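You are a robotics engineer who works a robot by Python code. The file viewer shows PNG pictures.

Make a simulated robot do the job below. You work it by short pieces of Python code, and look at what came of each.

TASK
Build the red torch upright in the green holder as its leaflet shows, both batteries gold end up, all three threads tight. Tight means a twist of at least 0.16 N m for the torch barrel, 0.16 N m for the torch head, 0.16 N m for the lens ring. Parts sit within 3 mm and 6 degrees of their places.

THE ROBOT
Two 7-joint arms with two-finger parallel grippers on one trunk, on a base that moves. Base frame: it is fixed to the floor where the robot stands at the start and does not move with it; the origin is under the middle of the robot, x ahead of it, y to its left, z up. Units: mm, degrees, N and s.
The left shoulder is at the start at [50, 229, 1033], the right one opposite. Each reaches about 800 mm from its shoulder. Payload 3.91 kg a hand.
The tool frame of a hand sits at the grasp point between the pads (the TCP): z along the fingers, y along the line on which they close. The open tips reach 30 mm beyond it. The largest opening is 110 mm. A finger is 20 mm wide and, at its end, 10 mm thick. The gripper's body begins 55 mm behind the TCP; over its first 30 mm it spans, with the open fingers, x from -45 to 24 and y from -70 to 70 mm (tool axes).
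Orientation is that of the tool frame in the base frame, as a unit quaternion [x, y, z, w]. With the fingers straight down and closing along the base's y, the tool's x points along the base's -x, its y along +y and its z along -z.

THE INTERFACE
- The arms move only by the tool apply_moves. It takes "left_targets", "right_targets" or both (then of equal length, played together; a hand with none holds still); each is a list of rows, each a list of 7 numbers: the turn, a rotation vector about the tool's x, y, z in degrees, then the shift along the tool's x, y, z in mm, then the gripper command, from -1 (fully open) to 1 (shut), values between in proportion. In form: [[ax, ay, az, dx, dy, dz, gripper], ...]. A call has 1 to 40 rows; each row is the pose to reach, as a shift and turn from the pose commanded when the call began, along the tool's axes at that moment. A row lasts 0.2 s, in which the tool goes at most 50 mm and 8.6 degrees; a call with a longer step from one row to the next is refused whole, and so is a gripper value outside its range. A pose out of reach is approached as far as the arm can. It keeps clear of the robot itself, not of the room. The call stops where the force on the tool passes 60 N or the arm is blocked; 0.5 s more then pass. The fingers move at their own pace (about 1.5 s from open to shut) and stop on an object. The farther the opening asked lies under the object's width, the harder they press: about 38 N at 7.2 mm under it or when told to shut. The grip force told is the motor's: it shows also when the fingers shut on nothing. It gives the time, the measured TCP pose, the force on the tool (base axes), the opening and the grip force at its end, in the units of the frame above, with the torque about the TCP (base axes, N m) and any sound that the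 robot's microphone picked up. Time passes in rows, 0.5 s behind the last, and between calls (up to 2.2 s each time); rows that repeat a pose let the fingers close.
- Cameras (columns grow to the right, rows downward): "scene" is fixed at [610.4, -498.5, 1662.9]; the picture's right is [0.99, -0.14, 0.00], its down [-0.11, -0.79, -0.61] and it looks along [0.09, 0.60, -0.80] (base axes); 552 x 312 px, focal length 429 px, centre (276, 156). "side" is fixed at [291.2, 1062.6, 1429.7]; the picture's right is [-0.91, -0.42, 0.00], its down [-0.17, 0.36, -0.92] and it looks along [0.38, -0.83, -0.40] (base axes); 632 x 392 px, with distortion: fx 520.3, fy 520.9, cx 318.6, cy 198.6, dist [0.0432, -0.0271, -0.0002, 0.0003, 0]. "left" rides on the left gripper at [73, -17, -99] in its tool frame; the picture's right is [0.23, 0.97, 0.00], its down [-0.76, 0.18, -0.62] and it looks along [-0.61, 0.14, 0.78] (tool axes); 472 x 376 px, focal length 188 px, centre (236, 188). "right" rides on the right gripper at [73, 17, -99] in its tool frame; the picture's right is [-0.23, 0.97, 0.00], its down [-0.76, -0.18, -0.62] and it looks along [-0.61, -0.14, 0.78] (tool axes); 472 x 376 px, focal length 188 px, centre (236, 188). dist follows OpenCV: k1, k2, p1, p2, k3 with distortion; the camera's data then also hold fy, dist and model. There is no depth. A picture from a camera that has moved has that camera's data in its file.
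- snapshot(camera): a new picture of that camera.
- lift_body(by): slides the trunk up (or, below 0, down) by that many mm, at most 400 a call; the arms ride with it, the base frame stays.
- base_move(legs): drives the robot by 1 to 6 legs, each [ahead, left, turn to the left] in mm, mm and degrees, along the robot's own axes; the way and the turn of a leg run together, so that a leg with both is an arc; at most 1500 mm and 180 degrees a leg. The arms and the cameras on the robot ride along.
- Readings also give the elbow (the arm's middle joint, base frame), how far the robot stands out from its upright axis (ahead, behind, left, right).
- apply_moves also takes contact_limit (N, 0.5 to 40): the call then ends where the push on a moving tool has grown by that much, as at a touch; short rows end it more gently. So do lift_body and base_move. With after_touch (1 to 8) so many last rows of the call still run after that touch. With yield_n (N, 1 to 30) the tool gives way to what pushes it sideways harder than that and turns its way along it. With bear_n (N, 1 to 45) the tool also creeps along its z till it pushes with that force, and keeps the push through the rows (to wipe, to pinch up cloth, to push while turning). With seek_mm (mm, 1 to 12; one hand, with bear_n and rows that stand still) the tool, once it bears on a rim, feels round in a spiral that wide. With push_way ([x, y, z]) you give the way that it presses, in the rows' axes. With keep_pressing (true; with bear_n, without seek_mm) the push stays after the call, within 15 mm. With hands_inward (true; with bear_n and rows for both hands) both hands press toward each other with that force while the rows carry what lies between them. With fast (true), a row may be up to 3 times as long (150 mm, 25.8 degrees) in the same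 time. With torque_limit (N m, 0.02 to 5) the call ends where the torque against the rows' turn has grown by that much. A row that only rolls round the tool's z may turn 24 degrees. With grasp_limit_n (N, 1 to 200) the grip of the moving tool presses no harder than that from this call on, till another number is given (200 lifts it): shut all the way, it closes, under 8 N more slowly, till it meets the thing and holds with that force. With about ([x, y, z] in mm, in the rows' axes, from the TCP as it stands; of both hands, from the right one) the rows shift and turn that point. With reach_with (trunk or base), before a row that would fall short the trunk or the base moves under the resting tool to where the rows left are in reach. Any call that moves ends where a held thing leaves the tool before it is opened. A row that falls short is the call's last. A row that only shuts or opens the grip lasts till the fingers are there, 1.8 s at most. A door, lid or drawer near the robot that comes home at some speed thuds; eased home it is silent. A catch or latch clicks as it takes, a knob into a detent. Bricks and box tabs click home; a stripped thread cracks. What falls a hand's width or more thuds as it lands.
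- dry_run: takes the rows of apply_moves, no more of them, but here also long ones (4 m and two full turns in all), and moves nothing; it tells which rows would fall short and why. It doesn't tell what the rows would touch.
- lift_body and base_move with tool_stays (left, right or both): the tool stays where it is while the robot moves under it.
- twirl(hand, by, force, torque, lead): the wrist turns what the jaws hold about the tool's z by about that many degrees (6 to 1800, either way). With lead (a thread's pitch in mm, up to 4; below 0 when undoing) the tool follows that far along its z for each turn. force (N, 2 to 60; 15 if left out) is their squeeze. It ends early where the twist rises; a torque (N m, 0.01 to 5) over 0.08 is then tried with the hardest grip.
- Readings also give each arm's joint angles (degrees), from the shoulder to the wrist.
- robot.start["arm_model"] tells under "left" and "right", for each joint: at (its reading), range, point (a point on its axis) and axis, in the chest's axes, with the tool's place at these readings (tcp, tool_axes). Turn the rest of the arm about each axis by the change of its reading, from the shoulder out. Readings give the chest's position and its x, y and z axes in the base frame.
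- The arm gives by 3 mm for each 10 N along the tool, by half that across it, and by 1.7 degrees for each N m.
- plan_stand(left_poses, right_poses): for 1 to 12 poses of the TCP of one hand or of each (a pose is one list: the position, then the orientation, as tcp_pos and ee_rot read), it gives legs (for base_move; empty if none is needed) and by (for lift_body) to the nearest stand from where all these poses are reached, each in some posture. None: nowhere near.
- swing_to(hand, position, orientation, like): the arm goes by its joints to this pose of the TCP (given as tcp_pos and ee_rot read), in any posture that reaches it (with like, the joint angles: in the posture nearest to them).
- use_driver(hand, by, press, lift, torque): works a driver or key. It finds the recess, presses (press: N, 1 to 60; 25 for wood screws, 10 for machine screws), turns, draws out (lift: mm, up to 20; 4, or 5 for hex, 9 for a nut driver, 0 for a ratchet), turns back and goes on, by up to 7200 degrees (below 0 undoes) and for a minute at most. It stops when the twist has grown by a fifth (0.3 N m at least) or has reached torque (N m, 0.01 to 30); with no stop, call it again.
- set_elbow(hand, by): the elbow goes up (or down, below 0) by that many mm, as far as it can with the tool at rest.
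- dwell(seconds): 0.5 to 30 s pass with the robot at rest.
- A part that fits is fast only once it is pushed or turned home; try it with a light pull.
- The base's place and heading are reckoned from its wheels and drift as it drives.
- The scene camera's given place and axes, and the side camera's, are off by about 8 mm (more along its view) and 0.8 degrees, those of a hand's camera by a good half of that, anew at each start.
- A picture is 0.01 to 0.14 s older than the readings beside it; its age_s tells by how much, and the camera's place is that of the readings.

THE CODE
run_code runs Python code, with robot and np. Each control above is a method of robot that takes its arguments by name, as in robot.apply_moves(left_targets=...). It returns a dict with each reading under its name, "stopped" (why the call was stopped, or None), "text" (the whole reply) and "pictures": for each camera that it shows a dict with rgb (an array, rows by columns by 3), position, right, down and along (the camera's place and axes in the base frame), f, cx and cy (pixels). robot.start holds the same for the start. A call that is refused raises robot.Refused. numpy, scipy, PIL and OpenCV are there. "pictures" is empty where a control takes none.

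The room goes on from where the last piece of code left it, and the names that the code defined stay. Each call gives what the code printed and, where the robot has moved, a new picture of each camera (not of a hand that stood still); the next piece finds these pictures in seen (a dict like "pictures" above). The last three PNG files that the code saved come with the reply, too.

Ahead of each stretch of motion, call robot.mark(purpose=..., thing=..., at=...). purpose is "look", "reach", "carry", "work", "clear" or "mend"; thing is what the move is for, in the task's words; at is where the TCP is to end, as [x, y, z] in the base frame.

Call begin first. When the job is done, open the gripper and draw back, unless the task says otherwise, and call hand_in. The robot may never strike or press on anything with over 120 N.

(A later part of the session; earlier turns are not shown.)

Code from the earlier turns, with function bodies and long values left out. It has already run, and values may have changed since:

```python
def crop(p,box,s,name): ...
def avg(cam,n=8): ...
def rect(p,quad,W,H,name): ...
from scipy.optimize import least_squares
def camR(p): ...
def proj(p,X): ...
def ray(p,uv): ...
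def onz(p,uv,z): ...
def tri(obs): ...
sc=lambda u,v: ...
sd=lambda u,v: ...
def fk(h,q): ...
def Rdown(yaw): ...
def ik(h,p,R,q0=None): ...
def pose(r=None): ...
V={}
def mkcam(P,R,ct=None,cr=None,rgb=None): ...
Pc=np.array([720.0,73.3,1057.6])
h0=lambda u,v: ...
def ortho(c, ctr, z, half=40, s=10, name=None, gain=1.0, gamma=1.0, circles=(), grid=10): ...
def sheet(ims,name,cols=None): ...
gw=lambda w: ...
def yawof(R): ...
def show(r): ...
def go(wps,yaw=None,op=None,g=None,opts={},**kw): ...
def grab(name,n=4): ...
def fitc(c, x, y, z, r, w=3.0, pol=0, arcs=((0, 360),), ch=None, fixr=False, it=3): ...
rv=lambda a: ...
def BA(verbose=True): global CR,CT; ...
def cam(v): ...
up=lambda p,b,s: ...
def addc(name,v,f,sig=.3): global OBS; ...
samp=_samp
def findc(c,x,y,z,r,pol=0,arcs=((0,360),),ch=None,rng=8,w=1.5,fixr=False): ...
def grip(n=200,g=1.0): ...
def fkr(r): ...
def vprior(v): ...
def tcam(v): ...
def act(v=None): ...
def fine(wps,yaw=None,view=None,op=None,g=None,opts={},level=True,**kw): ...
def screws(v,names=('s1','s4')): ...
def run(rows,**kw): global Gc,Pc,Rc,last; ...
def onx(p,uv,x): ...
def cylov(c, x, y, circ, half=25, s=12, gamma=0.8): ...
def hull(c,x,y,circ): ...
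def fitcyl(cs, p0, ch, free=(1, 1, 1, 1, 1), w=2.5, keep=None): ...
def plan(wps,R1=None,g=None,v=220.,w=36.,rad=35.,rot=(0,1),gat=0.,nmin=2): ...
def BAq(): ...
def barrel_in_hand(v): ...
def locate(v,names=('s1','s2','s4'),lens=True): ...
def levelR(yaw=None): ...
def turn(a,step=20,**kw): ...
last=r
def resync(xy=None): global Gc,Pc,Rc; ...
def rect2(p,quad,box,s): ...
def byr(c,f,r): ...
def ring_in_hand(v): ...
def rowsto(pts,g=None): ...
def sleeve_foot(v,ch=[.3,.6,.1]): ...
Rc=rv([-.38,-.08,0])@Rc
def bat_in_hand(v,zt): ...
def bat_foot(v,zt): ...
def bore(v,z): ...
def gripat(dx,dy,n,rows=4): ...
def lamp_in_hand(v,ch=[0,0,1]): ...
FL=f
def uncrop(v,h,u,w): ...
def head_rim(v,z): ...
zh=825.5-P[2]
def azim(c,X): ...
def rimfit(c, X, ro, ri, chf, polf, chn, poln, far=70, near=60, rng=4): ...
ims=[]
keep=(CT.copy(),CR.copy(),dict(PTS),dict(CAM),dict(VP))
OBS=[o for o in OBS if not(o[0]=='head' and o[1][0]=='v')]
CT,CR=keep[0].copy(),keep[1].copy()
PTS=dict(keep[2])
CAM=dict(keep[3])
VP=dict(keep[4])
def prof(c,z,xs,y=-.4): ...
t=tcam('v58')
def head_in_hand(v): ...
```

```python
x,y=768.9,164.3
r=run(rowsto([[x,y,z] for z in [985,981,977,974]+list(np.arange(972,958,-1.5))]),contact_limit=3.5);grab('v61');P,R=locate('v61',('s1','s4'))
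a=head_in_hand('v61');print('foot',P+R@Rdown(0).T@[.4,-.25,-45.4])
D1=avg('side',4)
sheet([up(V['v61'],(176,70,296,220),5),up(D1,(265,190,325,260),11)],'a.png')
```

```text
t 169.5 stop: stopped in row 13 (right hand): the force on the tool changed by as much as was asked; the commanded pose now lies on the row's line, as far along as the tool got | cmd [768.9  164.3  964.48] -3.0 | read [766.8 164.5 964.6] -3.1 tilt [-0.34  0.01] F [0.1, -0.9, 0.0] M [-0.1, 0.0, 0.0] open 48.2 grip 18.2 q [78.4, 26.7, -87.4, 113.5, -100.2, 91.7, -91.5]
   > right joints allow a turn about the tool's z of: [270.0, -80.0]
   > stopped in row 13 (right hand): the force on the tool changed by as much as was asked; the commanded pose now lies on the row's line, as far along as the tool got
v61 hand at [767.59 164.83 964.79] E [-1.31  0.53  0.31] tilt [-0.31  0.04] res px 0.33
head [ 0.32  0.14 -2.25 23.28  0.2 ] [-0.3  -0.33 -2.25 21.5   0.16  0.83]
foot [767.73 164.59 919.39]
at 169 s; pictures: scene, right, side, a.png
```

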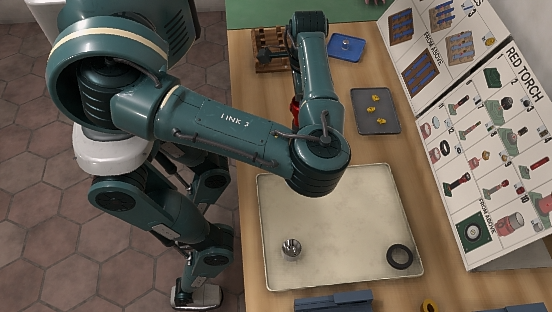

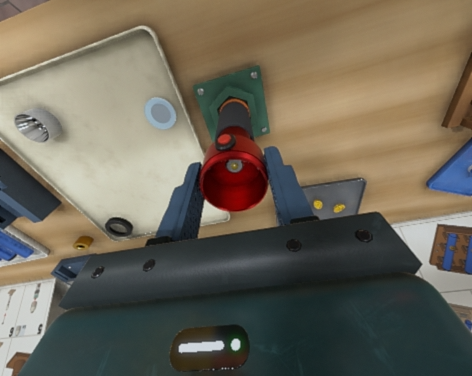

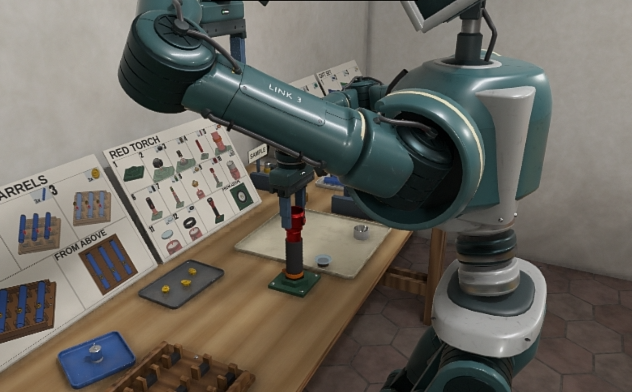

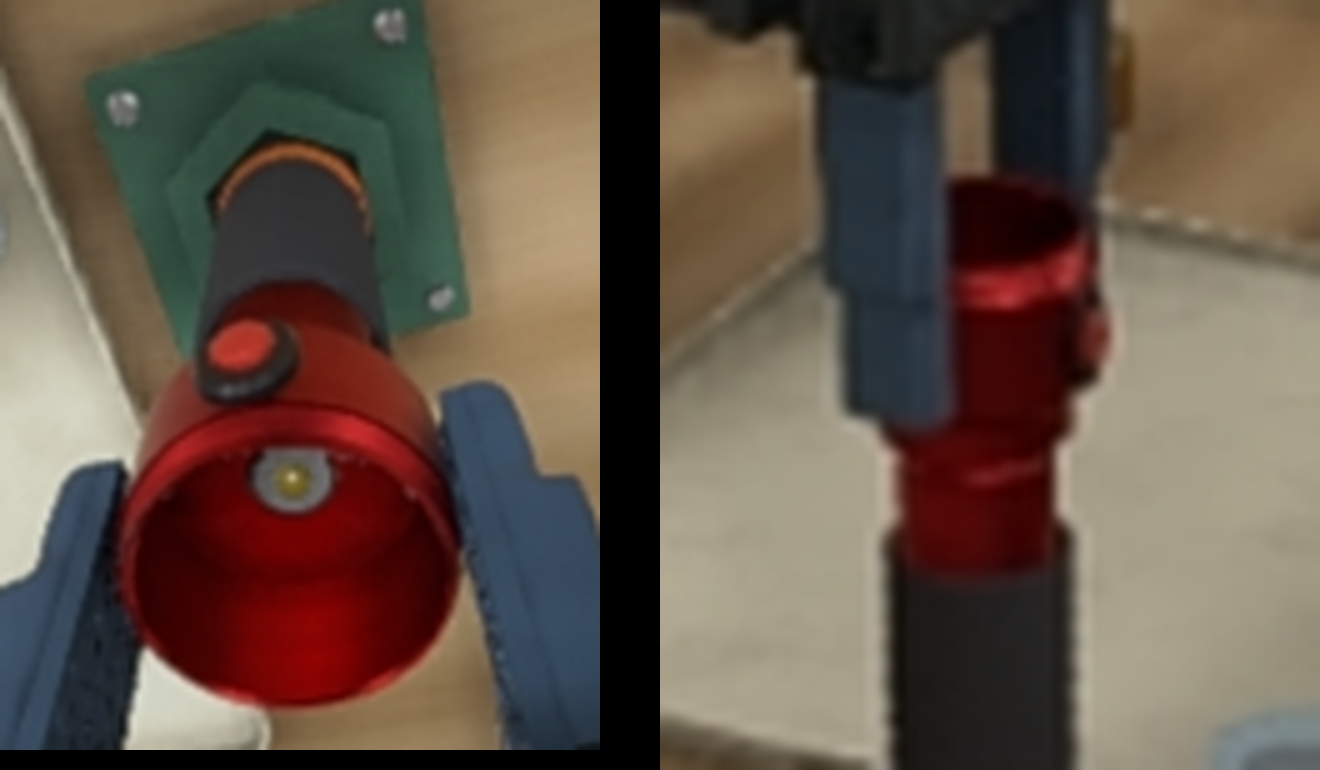

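```python
robot.mark(purpose='work',thing='torch head',at=[767.6,164.4,961])
r=turn(180,bear_n=3,torque_limit=0.1);grab('v62');print(act('v62')[0]);head_in_hand('v62')
D1=avg('side',4)
sheet([up(V['v62'],(176,70,296,220),5),up(D1,(265,190,325,260),11)],'a.png')
```

```text
t 171.8 stop: None | cmd [768.9  164.3  963.83] 177.0 | read [766.8 165.6 964.7] 177.1 tilt [-0.01 -0.23] F [-0.4, -0.9, 1.3] M [-0.14, -0.02, 0.03] open 48.2 grip 17.9 q [66.7, 24.8, -75.1, 113.5, -107.8, 102.5, 86.0]
   > right joints allow a turn about the tool's z of: [90.0, -260.0]
[767.21 165.61 964.35]
head [ 0.87 -0.32 -2.25 22.31  0.12] [-0.05 -0.28 -2.25 21.5   0.14  1.  ]
at 172 s; pictures: scene, right, side, a.png
```

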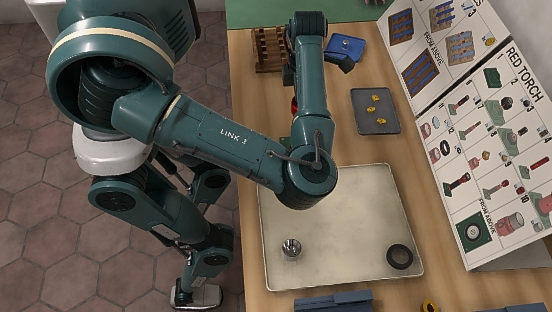

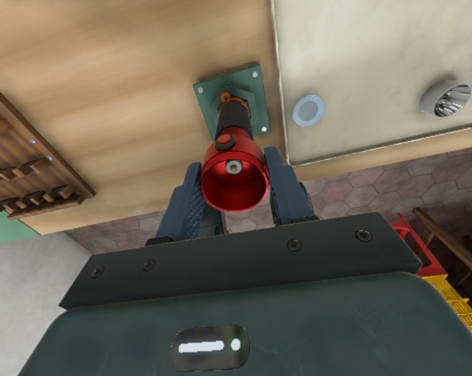

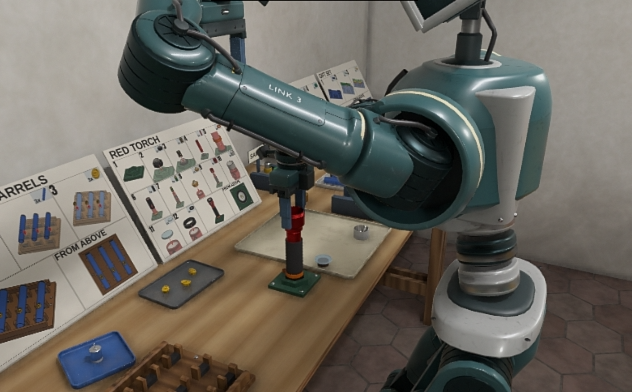

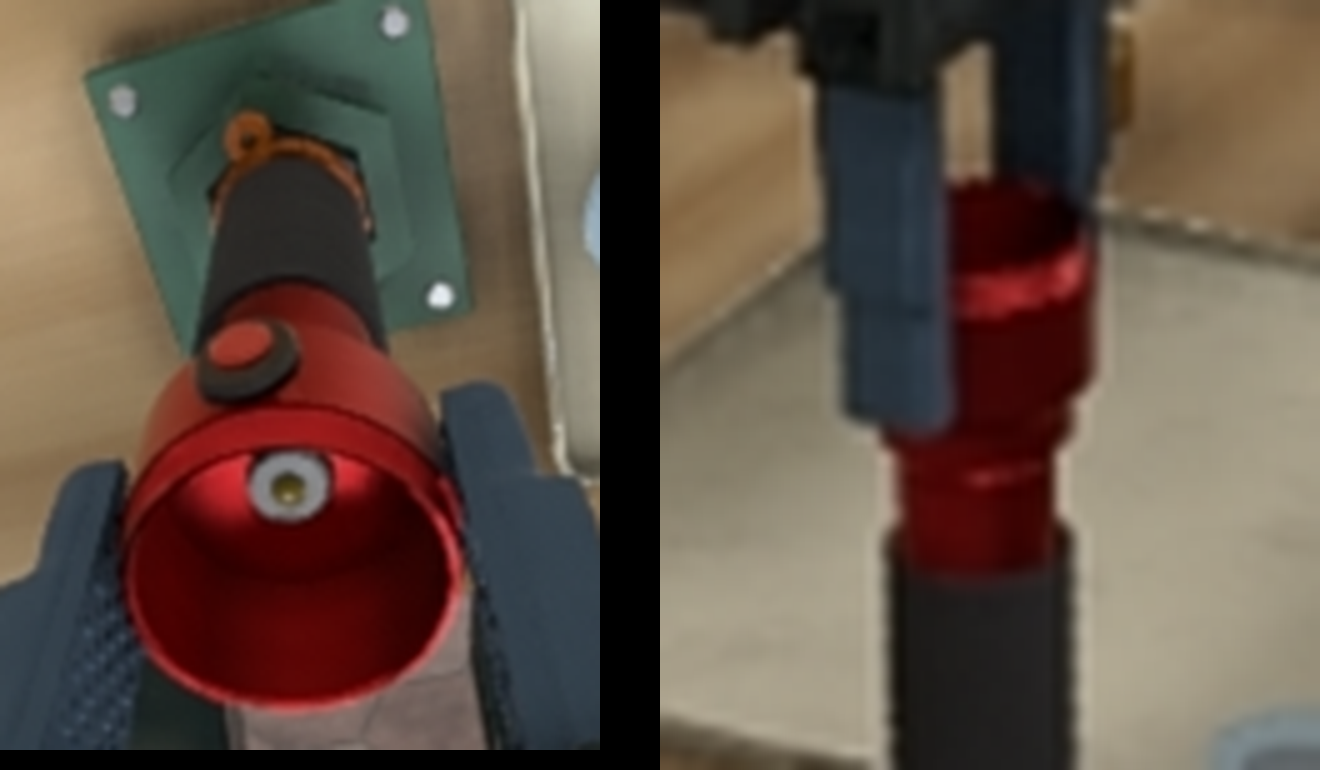

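```python
def regrip(a,op,n):
    u=np.cumsum([.5,1,1,1,1,1,1,.85,.35] if abs(a)>120 else [.5]+[1]*int(abs(a)/23)+[.5]);u/=u[-1]
    return run([[0,0,0,0,0,0,gw(op)]]+[[0,0,-a*k,0,0,0,gw(op)] for k in u]+[[0,0,-a,0,0,0,1.0]],grasp_limit_n=n)
tot=180
for i in range(2):
    r=regrip(180,66,10)
    if r['stopped'] or not 47<r['right_opening']<50: break
    y0=yawof(act()[1]);r=turn(180,step=18,bear_n=2,torque_limit=0.08);tot+=(y0-yawof(act()[1])+20)%360-20;print('total',tot,act()[0])
    if r['stopped']: break
grab('v63');head_in_hand('v63');D1=avg('side',4)
sheet([up(V['v63'],(176,70,296,220),5),up(D1,(265,190,325,260),11)],'a.png')
```

```text
t 175.9 stop: None | cmd [768.9  164.3  963.83] -3.0 | read [766.  166.8 962.1] -3.0 tilt [-0.23  0.01] F [0.1, 0.4, 0.4] M [0.0, 0.0, -0.01] open 48.5 grip 10.0 q [79.9, 26.5, -89.3, 113.4, -99.6, 90.1, -91.1]
   > right joints allow a turn about the tool's z of: [270.0, -80.0]
t 178.4 stop: None | cmd [768.9  164.3  960.61] 177.0 | read [766.5 165.3 961.4] 176.8 tilt [-0.01 -0.23] F [0.8, -2.1, 2.7] M [-0.26, -0.01, 0.05] open 48.7 grip 10.4 q [68.4, 25.2, -77.4, 113.4, -107.0, 100.5, 86.7]
   > right joints allow a turn about the tool's z of: [90.0, -260.0]
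total 360.1875560994931 [767.22 165.53 961.42]
t 182.5 stop: None | cmd [768.9  164.3  960.61] -3.0 | read [767.4 166.  961.1] -2.7 tilt [ 0.11 -0.  ] F [0.3, -1.0, 0.3] M [-0.02, 0.02, 0.02] open 48.5 grip 10.3 q [79.6, 26.5, -89.3, 113.6, -100.3, 90.0, -91.1]
   > right joints allow a turn about the tool's z of: [270.0, -80.0]
t 185.0 stop: None | cmd [768.9  164.3  959.66] 177.0 | read [766.3 166.  959.9] 176.9 tilt [-0.11  0.  ] F [0.4, -2.2, 1.1] M [-0.25, -0.07, 0.05] open 48.7 grip 8.9 q [67.7, 25.3, -76.8, 113.3, -107.3, 100.7, 86.3]
   > right joints allow a turn about the tool's z of: [90.0, -260.0]
total 540.554970800689 [767.41 165.59 959.99]
head [ 2.87 -0.77 -2.25 22.84  0.16] [ 1.33 -0.73 -2.25 21.5   0.14  1.  ]
at 185 s; pictures: scene, right, side, a.png
```

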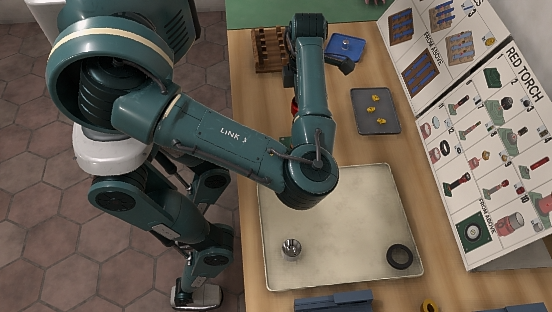

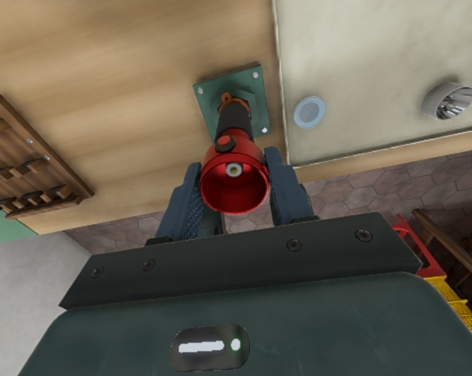

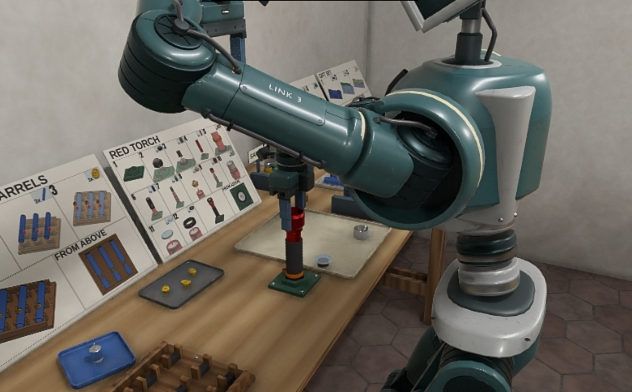

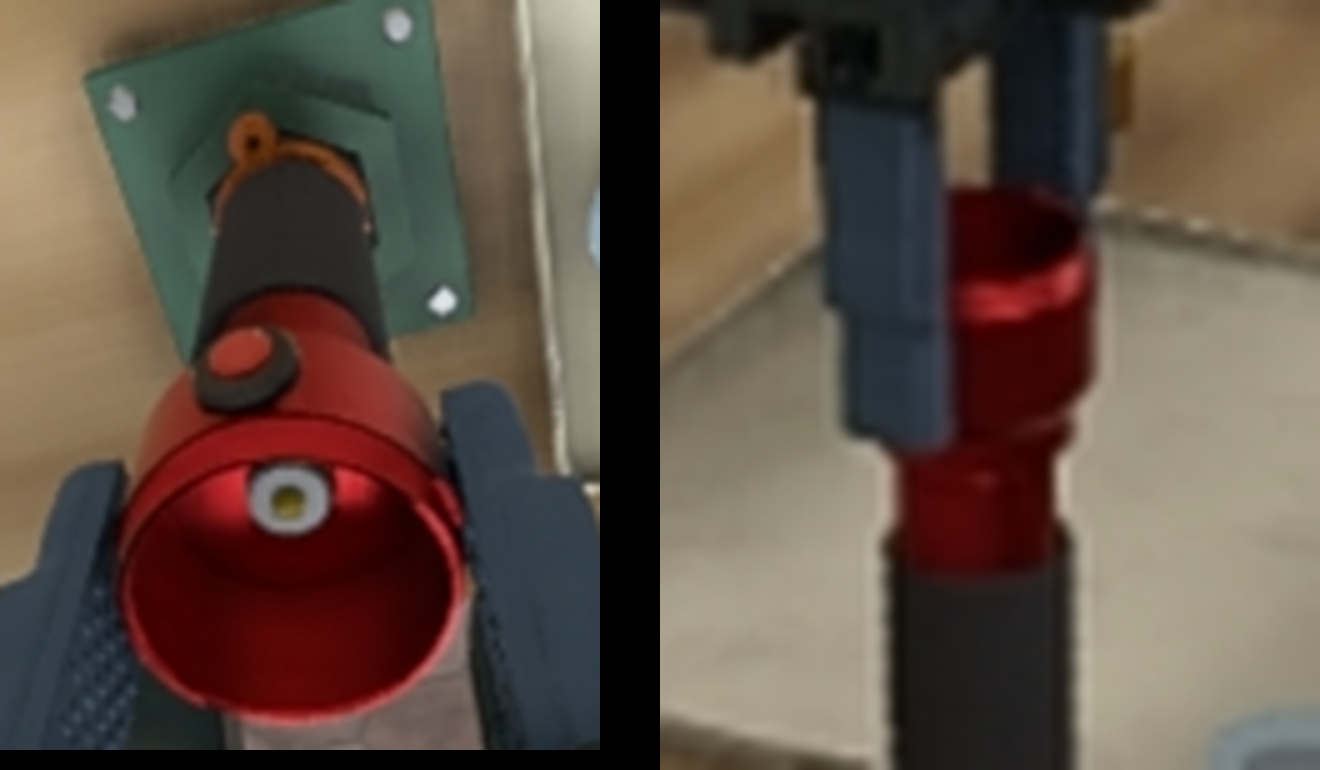

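```python
def regrip(a,op,n,d=(0,0,0)):
    u=np.cumsum([.5,1,1,1,1,1,1,.85,.35] if abs(a)>150 else [.5]+[1]*int(abs(a)/23)+[.5]);u/=u[-1];s=list(map(float,Rc.T@np.array(d,float)))
    return run([[0,0,0,0,0,0,gw(op)]]+([[0,0,-4,*s,gw(op)]] if any(d) else [])+[[0,0,-a*k,*s,gw(op)] for k in u]+[[0,0,-a,*s,1.0]],grasp_limit_n=n)
for i in range(2):
    r=regrip(180,66,10,(0,-.9,1) if i==0 else (0,0,0))
    if r['stopped'] or not 47<r['right_opening']<50: break
    y0=yawof(act()[1]);r=turn(180,step=15,bear_n=2,torque_limit=0.1);tot+=(y0-yawof(act()[1])+20)%360-20;print('total',tot,act()[0])
    if r['stopped']: break
grab('v64');head_in_hand('v64');D1=avg('side',4)
sheet([up(V['v64'],(176,70,296,220),5),up(D1,(265,190,325,260),11)],'a.png')
```

```text
t 189.3 stop: None | cmd [768.9  163.4  960.66] -3.0 | read [766.7 165.8 961.3] -2.7 tilt [0.   0.11] F [-0.2, -0.5, -0.1] M [0.0, 0.01, 0.01] open 48.7 grip 10.5 q [79.2, 26.7, -89.0, 113.5, -100.4, 90.2, -91.5]
   > right joints allow a turn about the tool's z of: [270.0, -80.0]
t 192.2 stop: None | cmd [768.9  163.4  958.94] 177.0 | read [768.  164.8 959.1] 176.9 tilt [ 0.11 -0.35] F [-2.4, -1.3, 1.5] M [-0.09, 0.07, 0.04] open 48.7 grip 10.1 q [67.2, 25.1, -76.4, 113.3, -107.8, 101.3, 86.2]
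   > right joints allow a turn about the tool's z of: [90.0, -260.0]
total 720.9209645317492 [768.1  165.05 959.39]
t 196.8 stop: None | cmd [768.9  163.4  958.94] -3.0 | read [769.  166.4 959.5] -3.0 tilt [-0.23 -0.11] F [0.2, 0.0, 0.3] M [0.02, -0.01, 0.02] open 48.7 grip 11.1 q [78.9, 26.5, -89.0, 113.3, -100.6, 90.3, -91.4]
   > right joints allow a turn about the tool's z of: [270.0, -80.0]
t 199.7 stop: None | cmd [768.9  163.4  957.76] 177.0 | read [768.1 166.1 957.9] 176.7 tilt [-0.35 -0.33] F [-0.6, -1.4, 0.0] M [-0.15, -0.04, 0.04] open 48.7 grip 11.0 q [66.6, 25.0, -76.1, 113.2, -108.1, 101.6, 86.1]
   > right joints allow a turn about the tool's z of: [90.0, -260.0]
total 901.267657130041 [767.92 165.63 957.76]
head [ 3.19 -0.91 -2.25 23.15  0.13] [ 1.27 -0.71 -2.25 21.5   0.12  0.93]
at 200 s; pictures: scene, side, a.png
```

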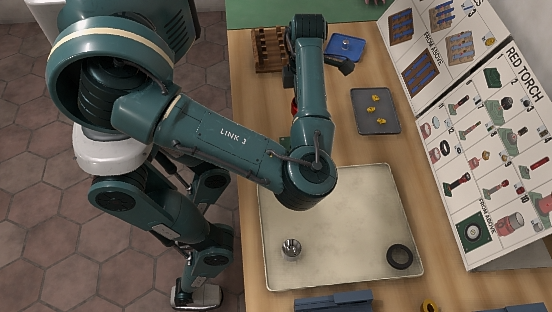

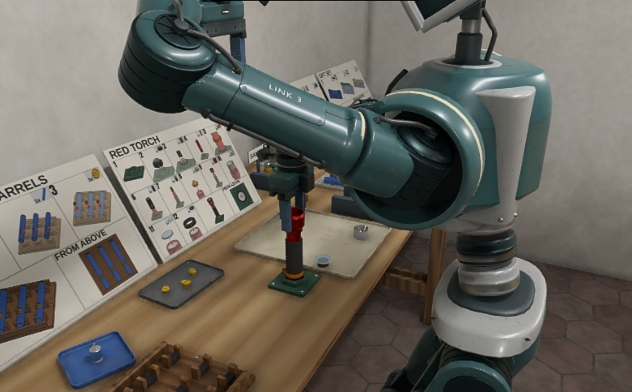

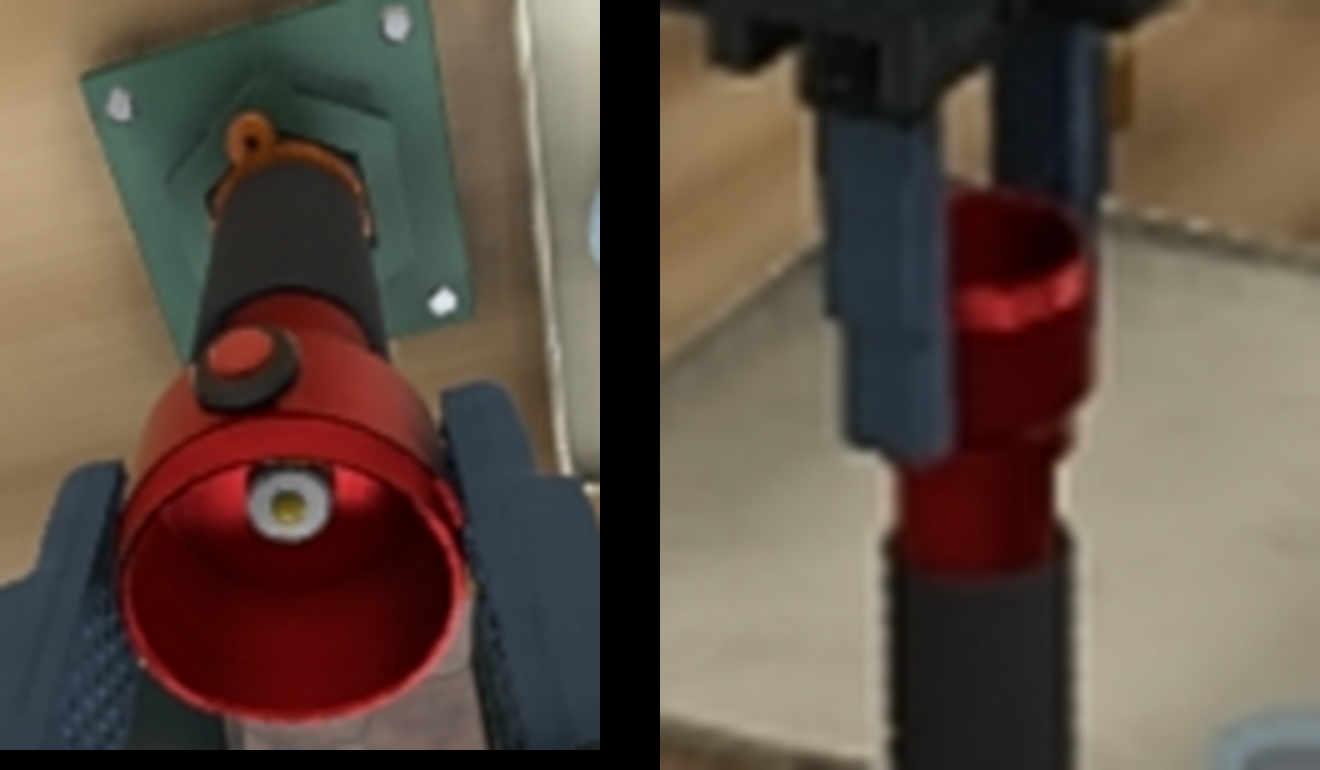

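```python
r=regrip(180,66,10)
if not r['stopped'] and 47<r['right_opening']<50:
    y0=yawof(act()[1]);r=turn(180,step=10,bear_n=2,torque_limit=0.1);tot+=(y0-yawof(act()[1])+20)%360-20;print('total',tot,act()[0])
grab('v65');head_in_hand('v65');D1=avg('side',4)
sheet([up(V['v65'],(176,70,296,230),5),up(D1,(265,190,325,260),11)],'a.png')
```

```text
t 204.0 stop: None | cmd [768.9  163.4  957.76] -3.0 | read [765.6 164.9 957.9] -3.0 tilt [-0.23 -0.22] F [-0.1, -0.3, 0.6] M [0.01, 0.01, 0.0] open 48.7 grip 11.2 q [78.7, 26.3, -89.2, 113.2, -100.8, 90.4, -91.2]
   > right joints allow a turn about the tool's z of: [270.0, -80.0]
t 208.1 stop: stopped in row 18 (right hand): the torque grew by the amount asked; the commanded pose is now the measured one | cmd [768.9  163.4  956.05] -167.6 | read [767.9 165.2 956.4] -167.6 tilt [ 0.24 -0.09] F [-0.5, 0.4, 0.5] M [0.01, 0.02, -0.01] open 48.7 grip 10.7 q [67.5, 25.4, -77.4, 113.4, -107.9, 100.2, 70.7]
   > right joints allow a turn about the tool's z of: [100.0, -240.0]
   > stopped in row 18 (right hand): the torque grew by the amount asked; the commanded pose is now the measured one
total 1065.8636177902567 [767.89 165.24 956.2 ]
head [ 0.02  0.06 -2.25 19.09  0.43] [ 2.72 -0.97 -2.25 21.5   0.18  1.  ]
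at 208 s; pictures: scene, right, side, a.png
```

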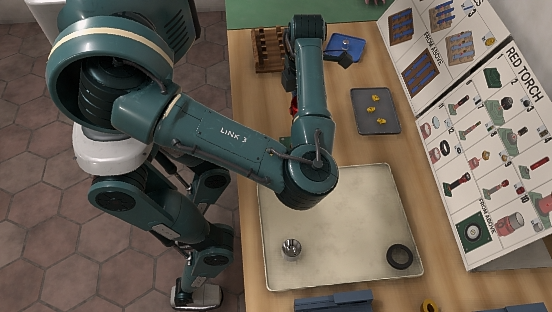

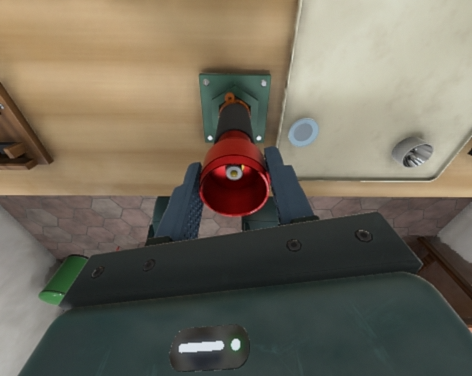

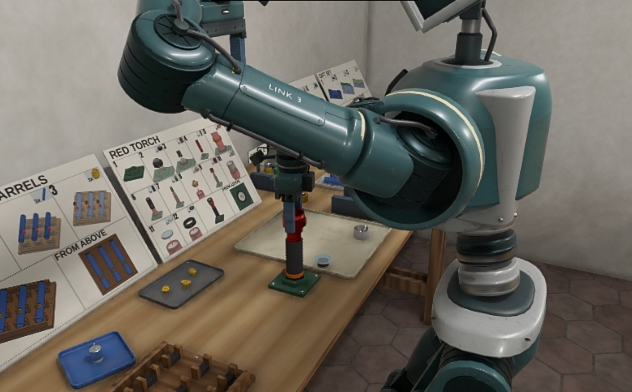

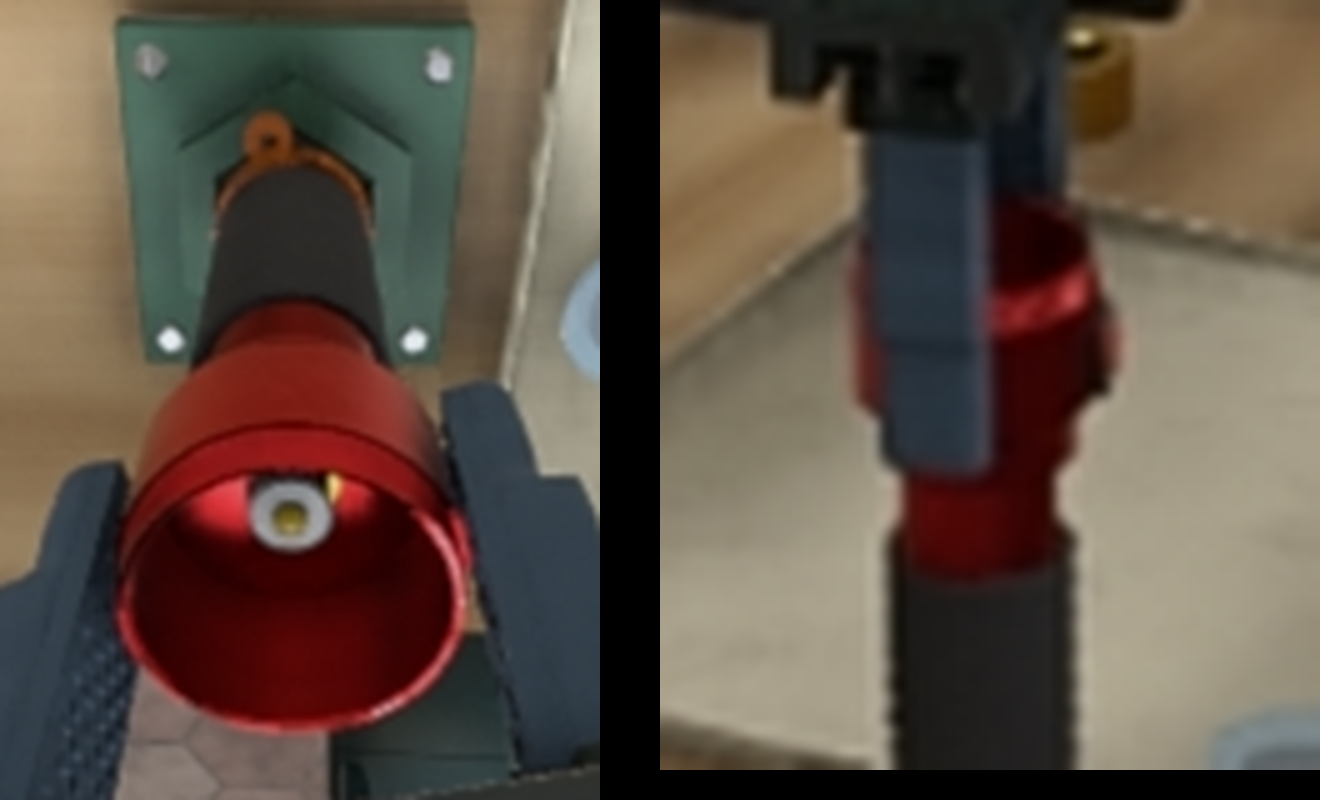

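```python
r=turn(4,step=1,torque_limit=0.3)
```

```text
t 209.1 stop: None | cmd [768.9  163.4  956.05] -171.6 | read [768.4 165.4 956.4] -171.2 tilt [-0.1  -0.24] F [-0.5, 0.8, 0.1] M [0.01, 0.07, 0.03] open 48.7 grip 10.6 q [67.3, 25.2, -77.0, 113.1, -107.9, 100.6, 74.1]
   > right joints allow a turn about the tool's z of: [100.0, -250.0]
at 209 s; pictures: scene, right, side
```

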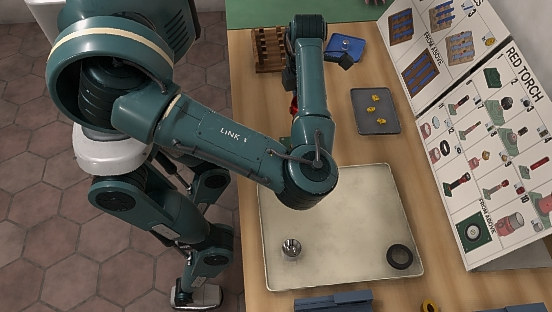

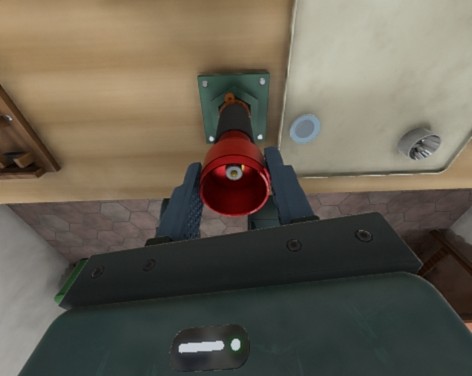

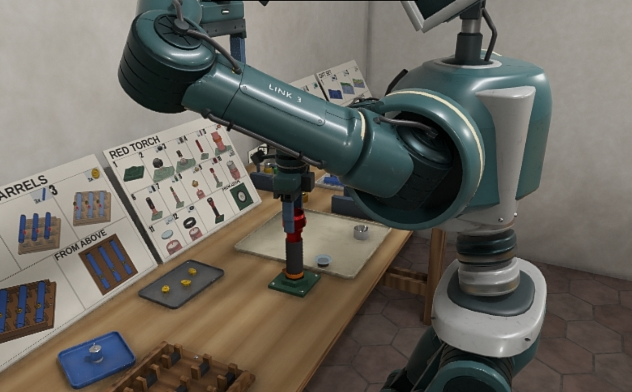

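```python
D2=avg('side',4)
r=turn(36,step=1,torque_limit=0.22,grasp_limit_n=16)
grab('v66');D1=avg('side',4)
sheet([up(V['v66'],(176,70,296,230),5),up(D1,(265,190,325,260),11)],'a.png')
```

```text
t 211.7 stop: stopped in row 7 (right hand): the torque grew by the amount asked; the commanded pose is now the measured one | cmd [768.9  163.4  955.92] -176.9 | read [768.  164.7 956.4] -176.9 tilt [0.34 0.12] F [0.1, -0.8, 0.7] M [-0.01, 0.0, 0.1] open 48.7 grip 15.3 q [66.6, 25.4, -76.5, 113.6, -108.5, 100.8, 79.9]
   > right joints allow a turn about the tool's z of: [100.0, -250.0]
   > stopped in row 7 (right hand): the torque grew by the amount asked; the commanded pose is now the measured one
at 212 s; pictures: scene, right, side, a.png
```

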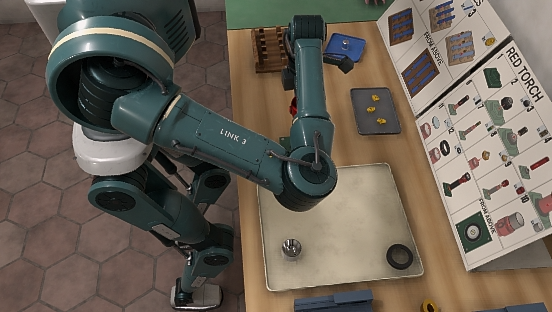

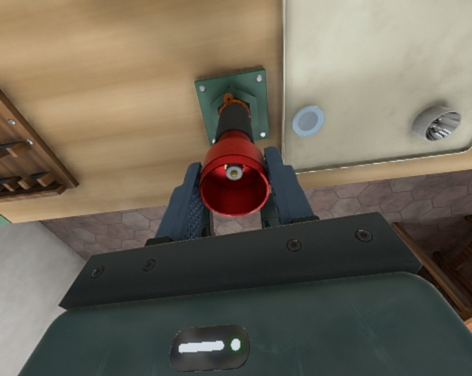

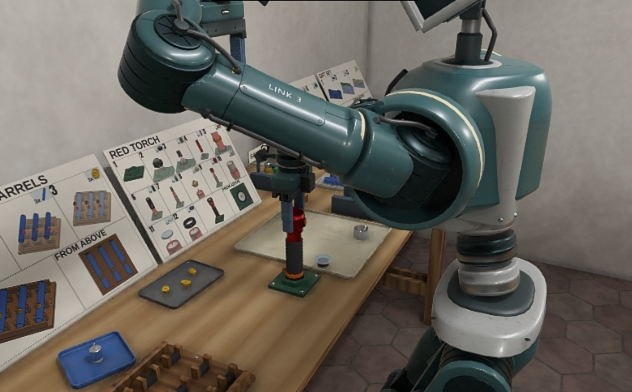

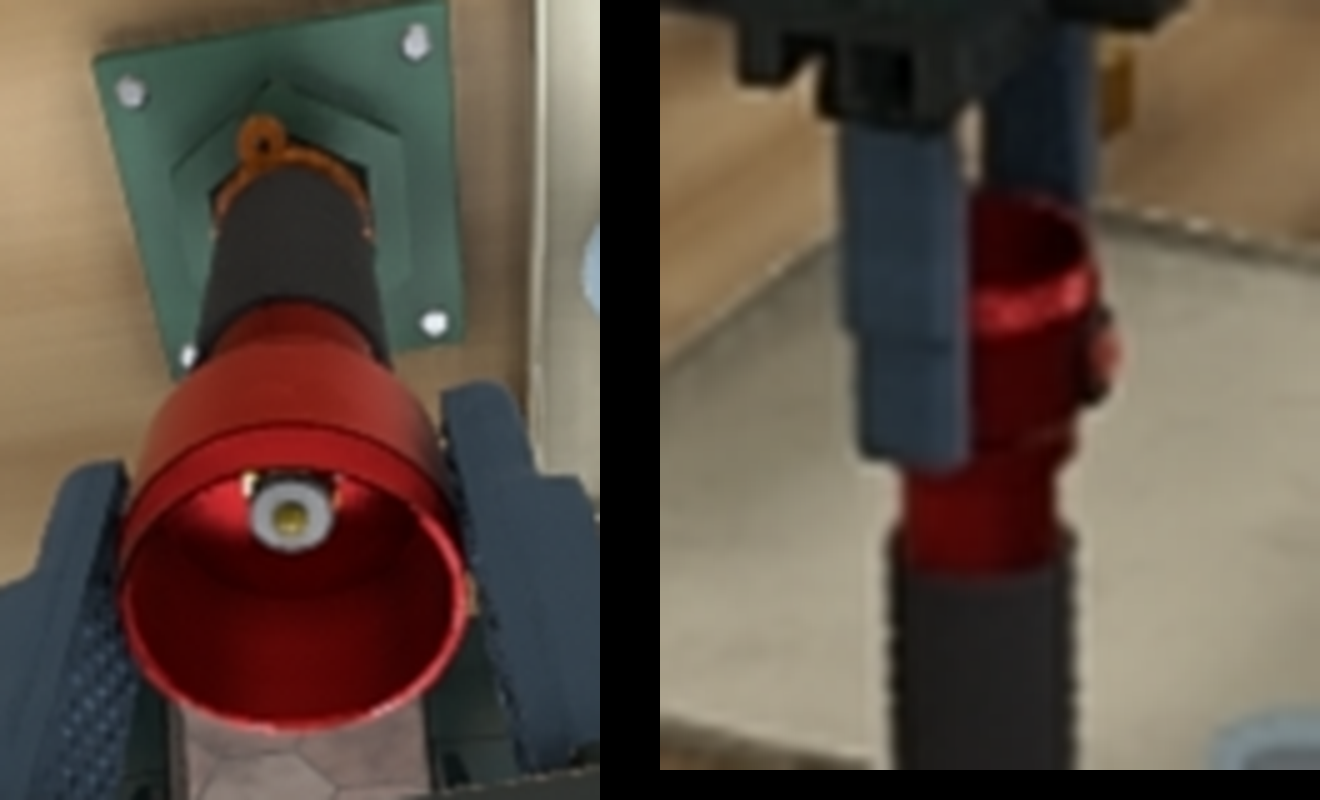

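```python
r=run([[0,0,.4,0,0,0,1.],[0,0,.8,0,0,0,1.]])
Rf=PTS['refl'];print(Rf)
sheet([cylov(cam(v),Rf[0],Rf[1],[(782.3,20.5),(808,20.5)],h,int(480/h/2)) for v,h in(('v40',60),('v58',48),('v35',34),('v18',40))],'a.png',2)
```

```text
t 212.4 stop: None | cmd [768.9  163.4  955.92] -177.7 | read [768.  164.7 956.4] -177.6 tilt [0.11 0.12] F [0.5, 0.0, -0.2] M [0.04, 0.0, 0.31] open 48.7 grip 14.7 q [66.6, 25.4, -76.4, 113.6, -108.6, 100.8, 80.4]
   > right joints allow a turn about the tool's z of: [90.0, -250.0]
[ 706.3  -107.04  807.79]
at 212 s; pictures: scene, side, a.png
```

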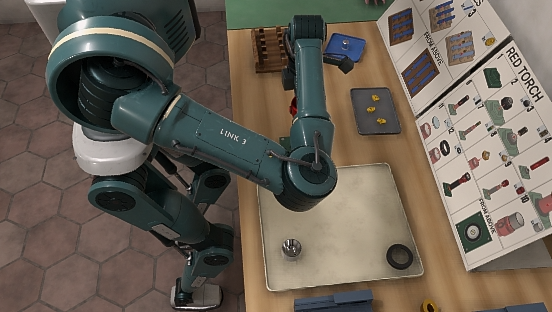

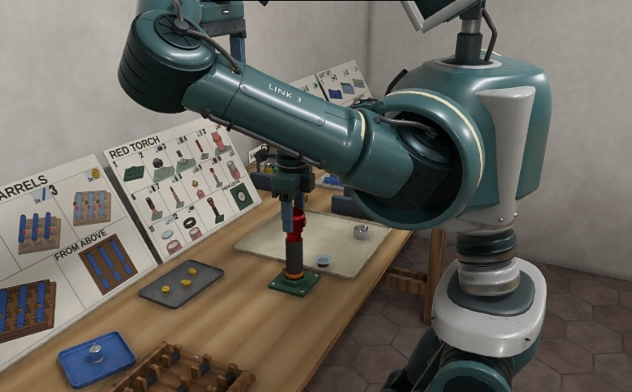

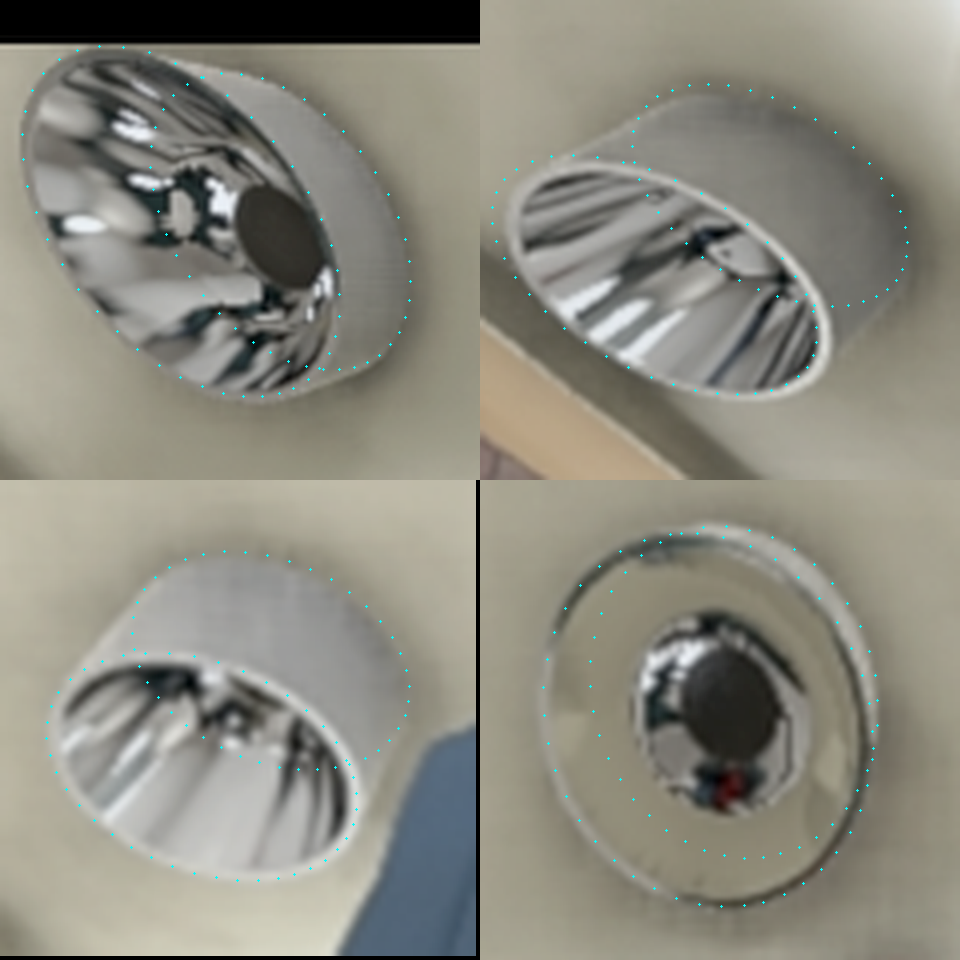

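```python
robot.mark(purpose='clear',thing='torch head',at=[768,164.7,956])
run([[0,0,0,0,0,0,gw(66)]]);grab('v67')
robot.mark(purpose='reach',thing='reflector',at=[706.3,-106.8,850])
rows=plan([[Pc[0],Pc[1]+.7,1015],[725,20,985],[708,-106.8,900],[708,-106.8,850]],Rdown(-85),gw(60),rad=20,w=41,rot=(.05,.93),gat=.3)
print(len(rows),robot.dry_run(right_targets=rows)['text'])
run(rows);grab('v68');P=act('v68')[0];print(P)
t=tcam('v68')
sheet([ortho(t,(0,0),808-P[2],40,10,circles=[(0,0,20.5)])],'a.png')
print(findc(t,0,0,808-P[2],19,pol=1,rng=8))
```

```text
t 212.9 stop: None | cmd [768.9  163.4  955.92] -177.7 | read [767.  163.6 956.3] -177.9 tilt [0.23 0.12] F [-0.2, 0.5, 0.1] M [-0.01, 0.02, 0.03] open 65.6 grip 0.1 q [66.6, 25.4, -76.4, 113.6, -108.6, 100.9, 80.8]
   > right joints allow a turn about the tool's z of: [90.0, -250.0]
16 every row is in reach
t 216.4 stop: None | cmd [ 708.  -106.8  850. ] -85.0 | read [ 708.5 -104.6  849.9] -85.2 tilt [0.56 0.1 ] F [-0.7, 0.1, -0.1] M [0.05, 0.0, 0.0] open 61.0 grip 0.0 q [56.5, 77.2, -88.6, 123.6, -114.9, 68.4, -44.6]
   > right joints allow a turn about the tool's z of: [220.0, -130.0]
[ 708.03 -104.89  850.18]
[  0.79  -3.32 -42.18  19.18   0.2    0.82]
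at 216 s; pictures: scene, right, side, a.png
```

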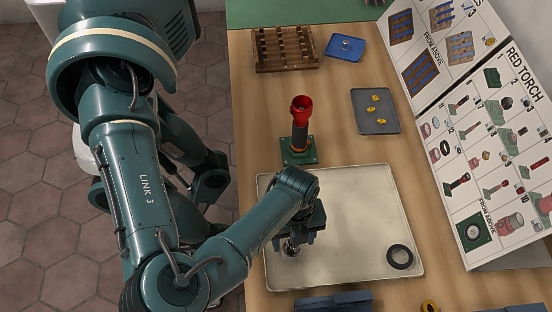

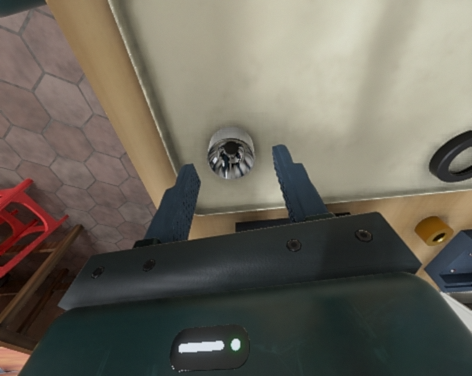

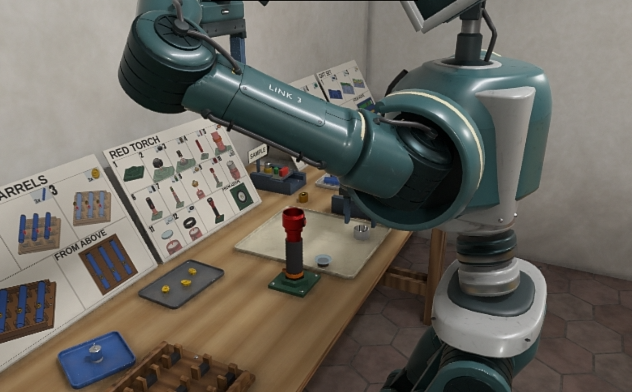

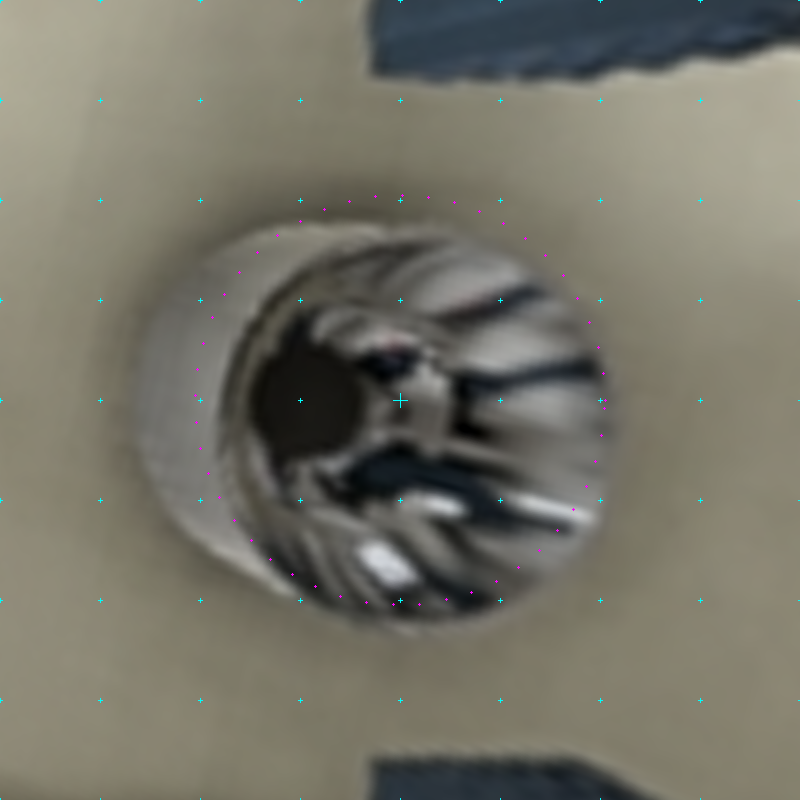

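```python
Rc=rv([.1,-.35,0])@Rc;Pc=Pc+[.9,1.2,0]
robot.mark(purpose='reach',thing='reflector',at=[705.6,-106.2,829])
r=go([[707.2,-106.2,829]],yaw=-85,op=54,v=22,opts=dict(contact_limit=3));grab('v69');P=act('v69')[0];print(P)
zr=808-P[2]
def refl_in_hand(v,name=None):
    t=tcam(v);a=findc(t,0,0,zr,19.2,pol=1,rng=5,fixr=True);b=findc(t,0,0,zr-25.7,20.5,pol=0,arcs=((115,235),),rng=4,fixr=True);print('top',a,'foot',b)
    if name: sheet([ortho(t,(0,0),zr,40,10,circles=[(a[0],a[1],20.5)])],name)
    return a
a=refl_in_hand('v69','a.png')
if np.hypot(*a[:2])<2.5 and not r['stopped']:
    gripat(.5*a[0],.5*(a[1]+.25),15,3);grab('v70');a=refl_in_hand('v70','a.png')
```

```text
t 218.0 stop: None | cmd [ 707.2 -106.2  829. ] -85.0 | read [ 705.7 -106.3  829.1] -85.2 tilt [0.08 0.08] F [0.2, 0.4, -0.3] M [0.01, 0.02, 0.0] open 53.9 grip 0.0 q [56.2, 75.7, -92.3, 121.1, -117.0, 65.1, -44.2]
   > right joints allow a turn about the tool's z of: [220.0, -130.0]
[ 705.42 -106.5   829.12]
top [ -0.29   0.95 -21.12  19.2    0.29   0.83] foot [  1.45   0.48 -46.82  20.5    0.11   0.93]
t 219.6 stop: None | cmd [ 707.79 -106.    829.  ] -85.0 | read [ 705.7 -105.9  829.2] -85.2 tilt [0.08 0.08] F [0.6, -0.3, -0.2] M [-0.02, 0.0, 0.0] open 41.0 grip 14.4 q [56.2, 75.7, -92.3, 121.2, -117.0, 65.2, -44.1]
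   > right joints allow a turn about the tool's z of: [220.0, -130.0]
top [  0.49  -0.46 -21.12  19.2    0.24   0.76] foot [  2.41  -0.32 -46.82  20.5    0.12   0.93]
at 220 s; pictures: scene, right, side, a.png
```

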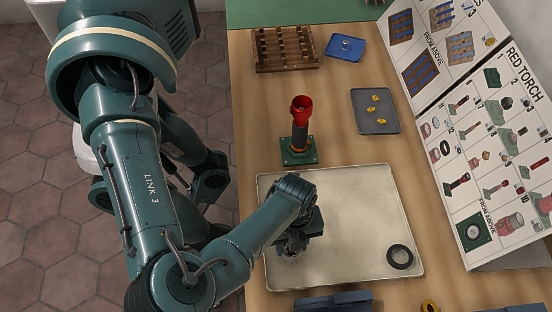

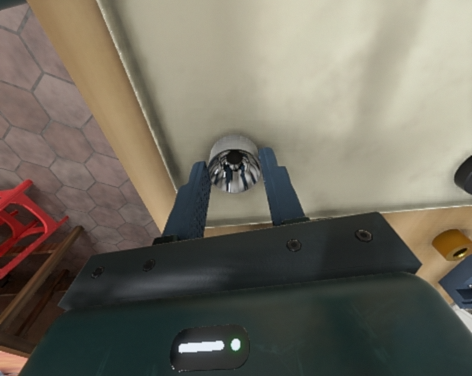

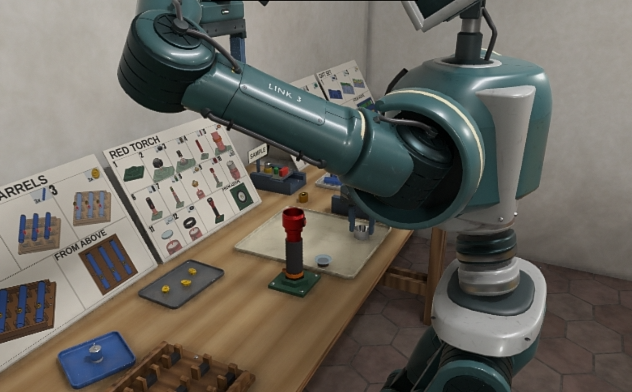

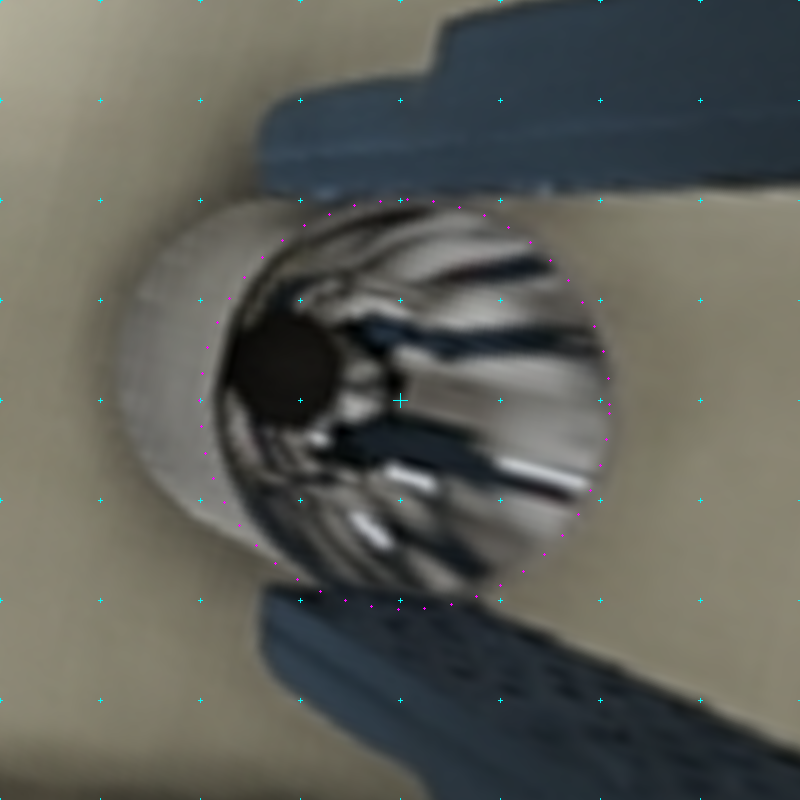

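```python
robot.mark(purpose='carry',thing='reflector',at=[766.2,165,991])
go([[Pc[0],Pc[1],920],[750,90,1034],[767.7,164.9,1034],[767.7,164.9,1014]],yaw=-7,rad=35,w=41,rot=(.05,.9));grab('v71');P,R=locate('v71',('s1','s4'))
a=refl_in_hand('v71');t=tcam('v71')
g=findc(t,1.8,0,957.5-P[2],21.5,pol=1,ch=[1,0,0],arcs=((115,225),),rng=3,fixr=True);print('bore',g)
D1=avg('side',4);S1=avg('scene',4)
sheet([ortho(t,(0,0),957.5-P[2],40,10,gamma=.7,circles=[(1.8,-.3,21.5)]),up(D1,(270,175,320,235),13)],'a.png')
```

```text
t 223.0 stop: None | cmd [ 767.7  164.9 1014. ] -7.0 | read [ 766.3  166.1 1013.5] -7.0 tilt [ 0.1  -0.24] F [0.6, -0.7, -0.2] M [0.01, 0.01, 0.04] open 41.0 grip 14.5 q [82.0, 26.0, -82.1, 114.6, -94.8, 97.2, -86.2]
   > right joints allow a turn about the tool's z of: [260.0, -80.0]
v71 hand at [ 766.35  166.01 1013.44] E [-1.35  1.11 -0.56] tilt [ 0.1  -0.26] res px 0.17
top [  0.79  -0.1  -21.12  19.2    0.44   0.96] foot [  1.96  -0.23 -46.82  20.5    0.2    0.97]
bore [  1.85  -1.55 -55.94  21.5    0.28   1.  ]
at 223 s; pictures: scene, right, side, a.png
```

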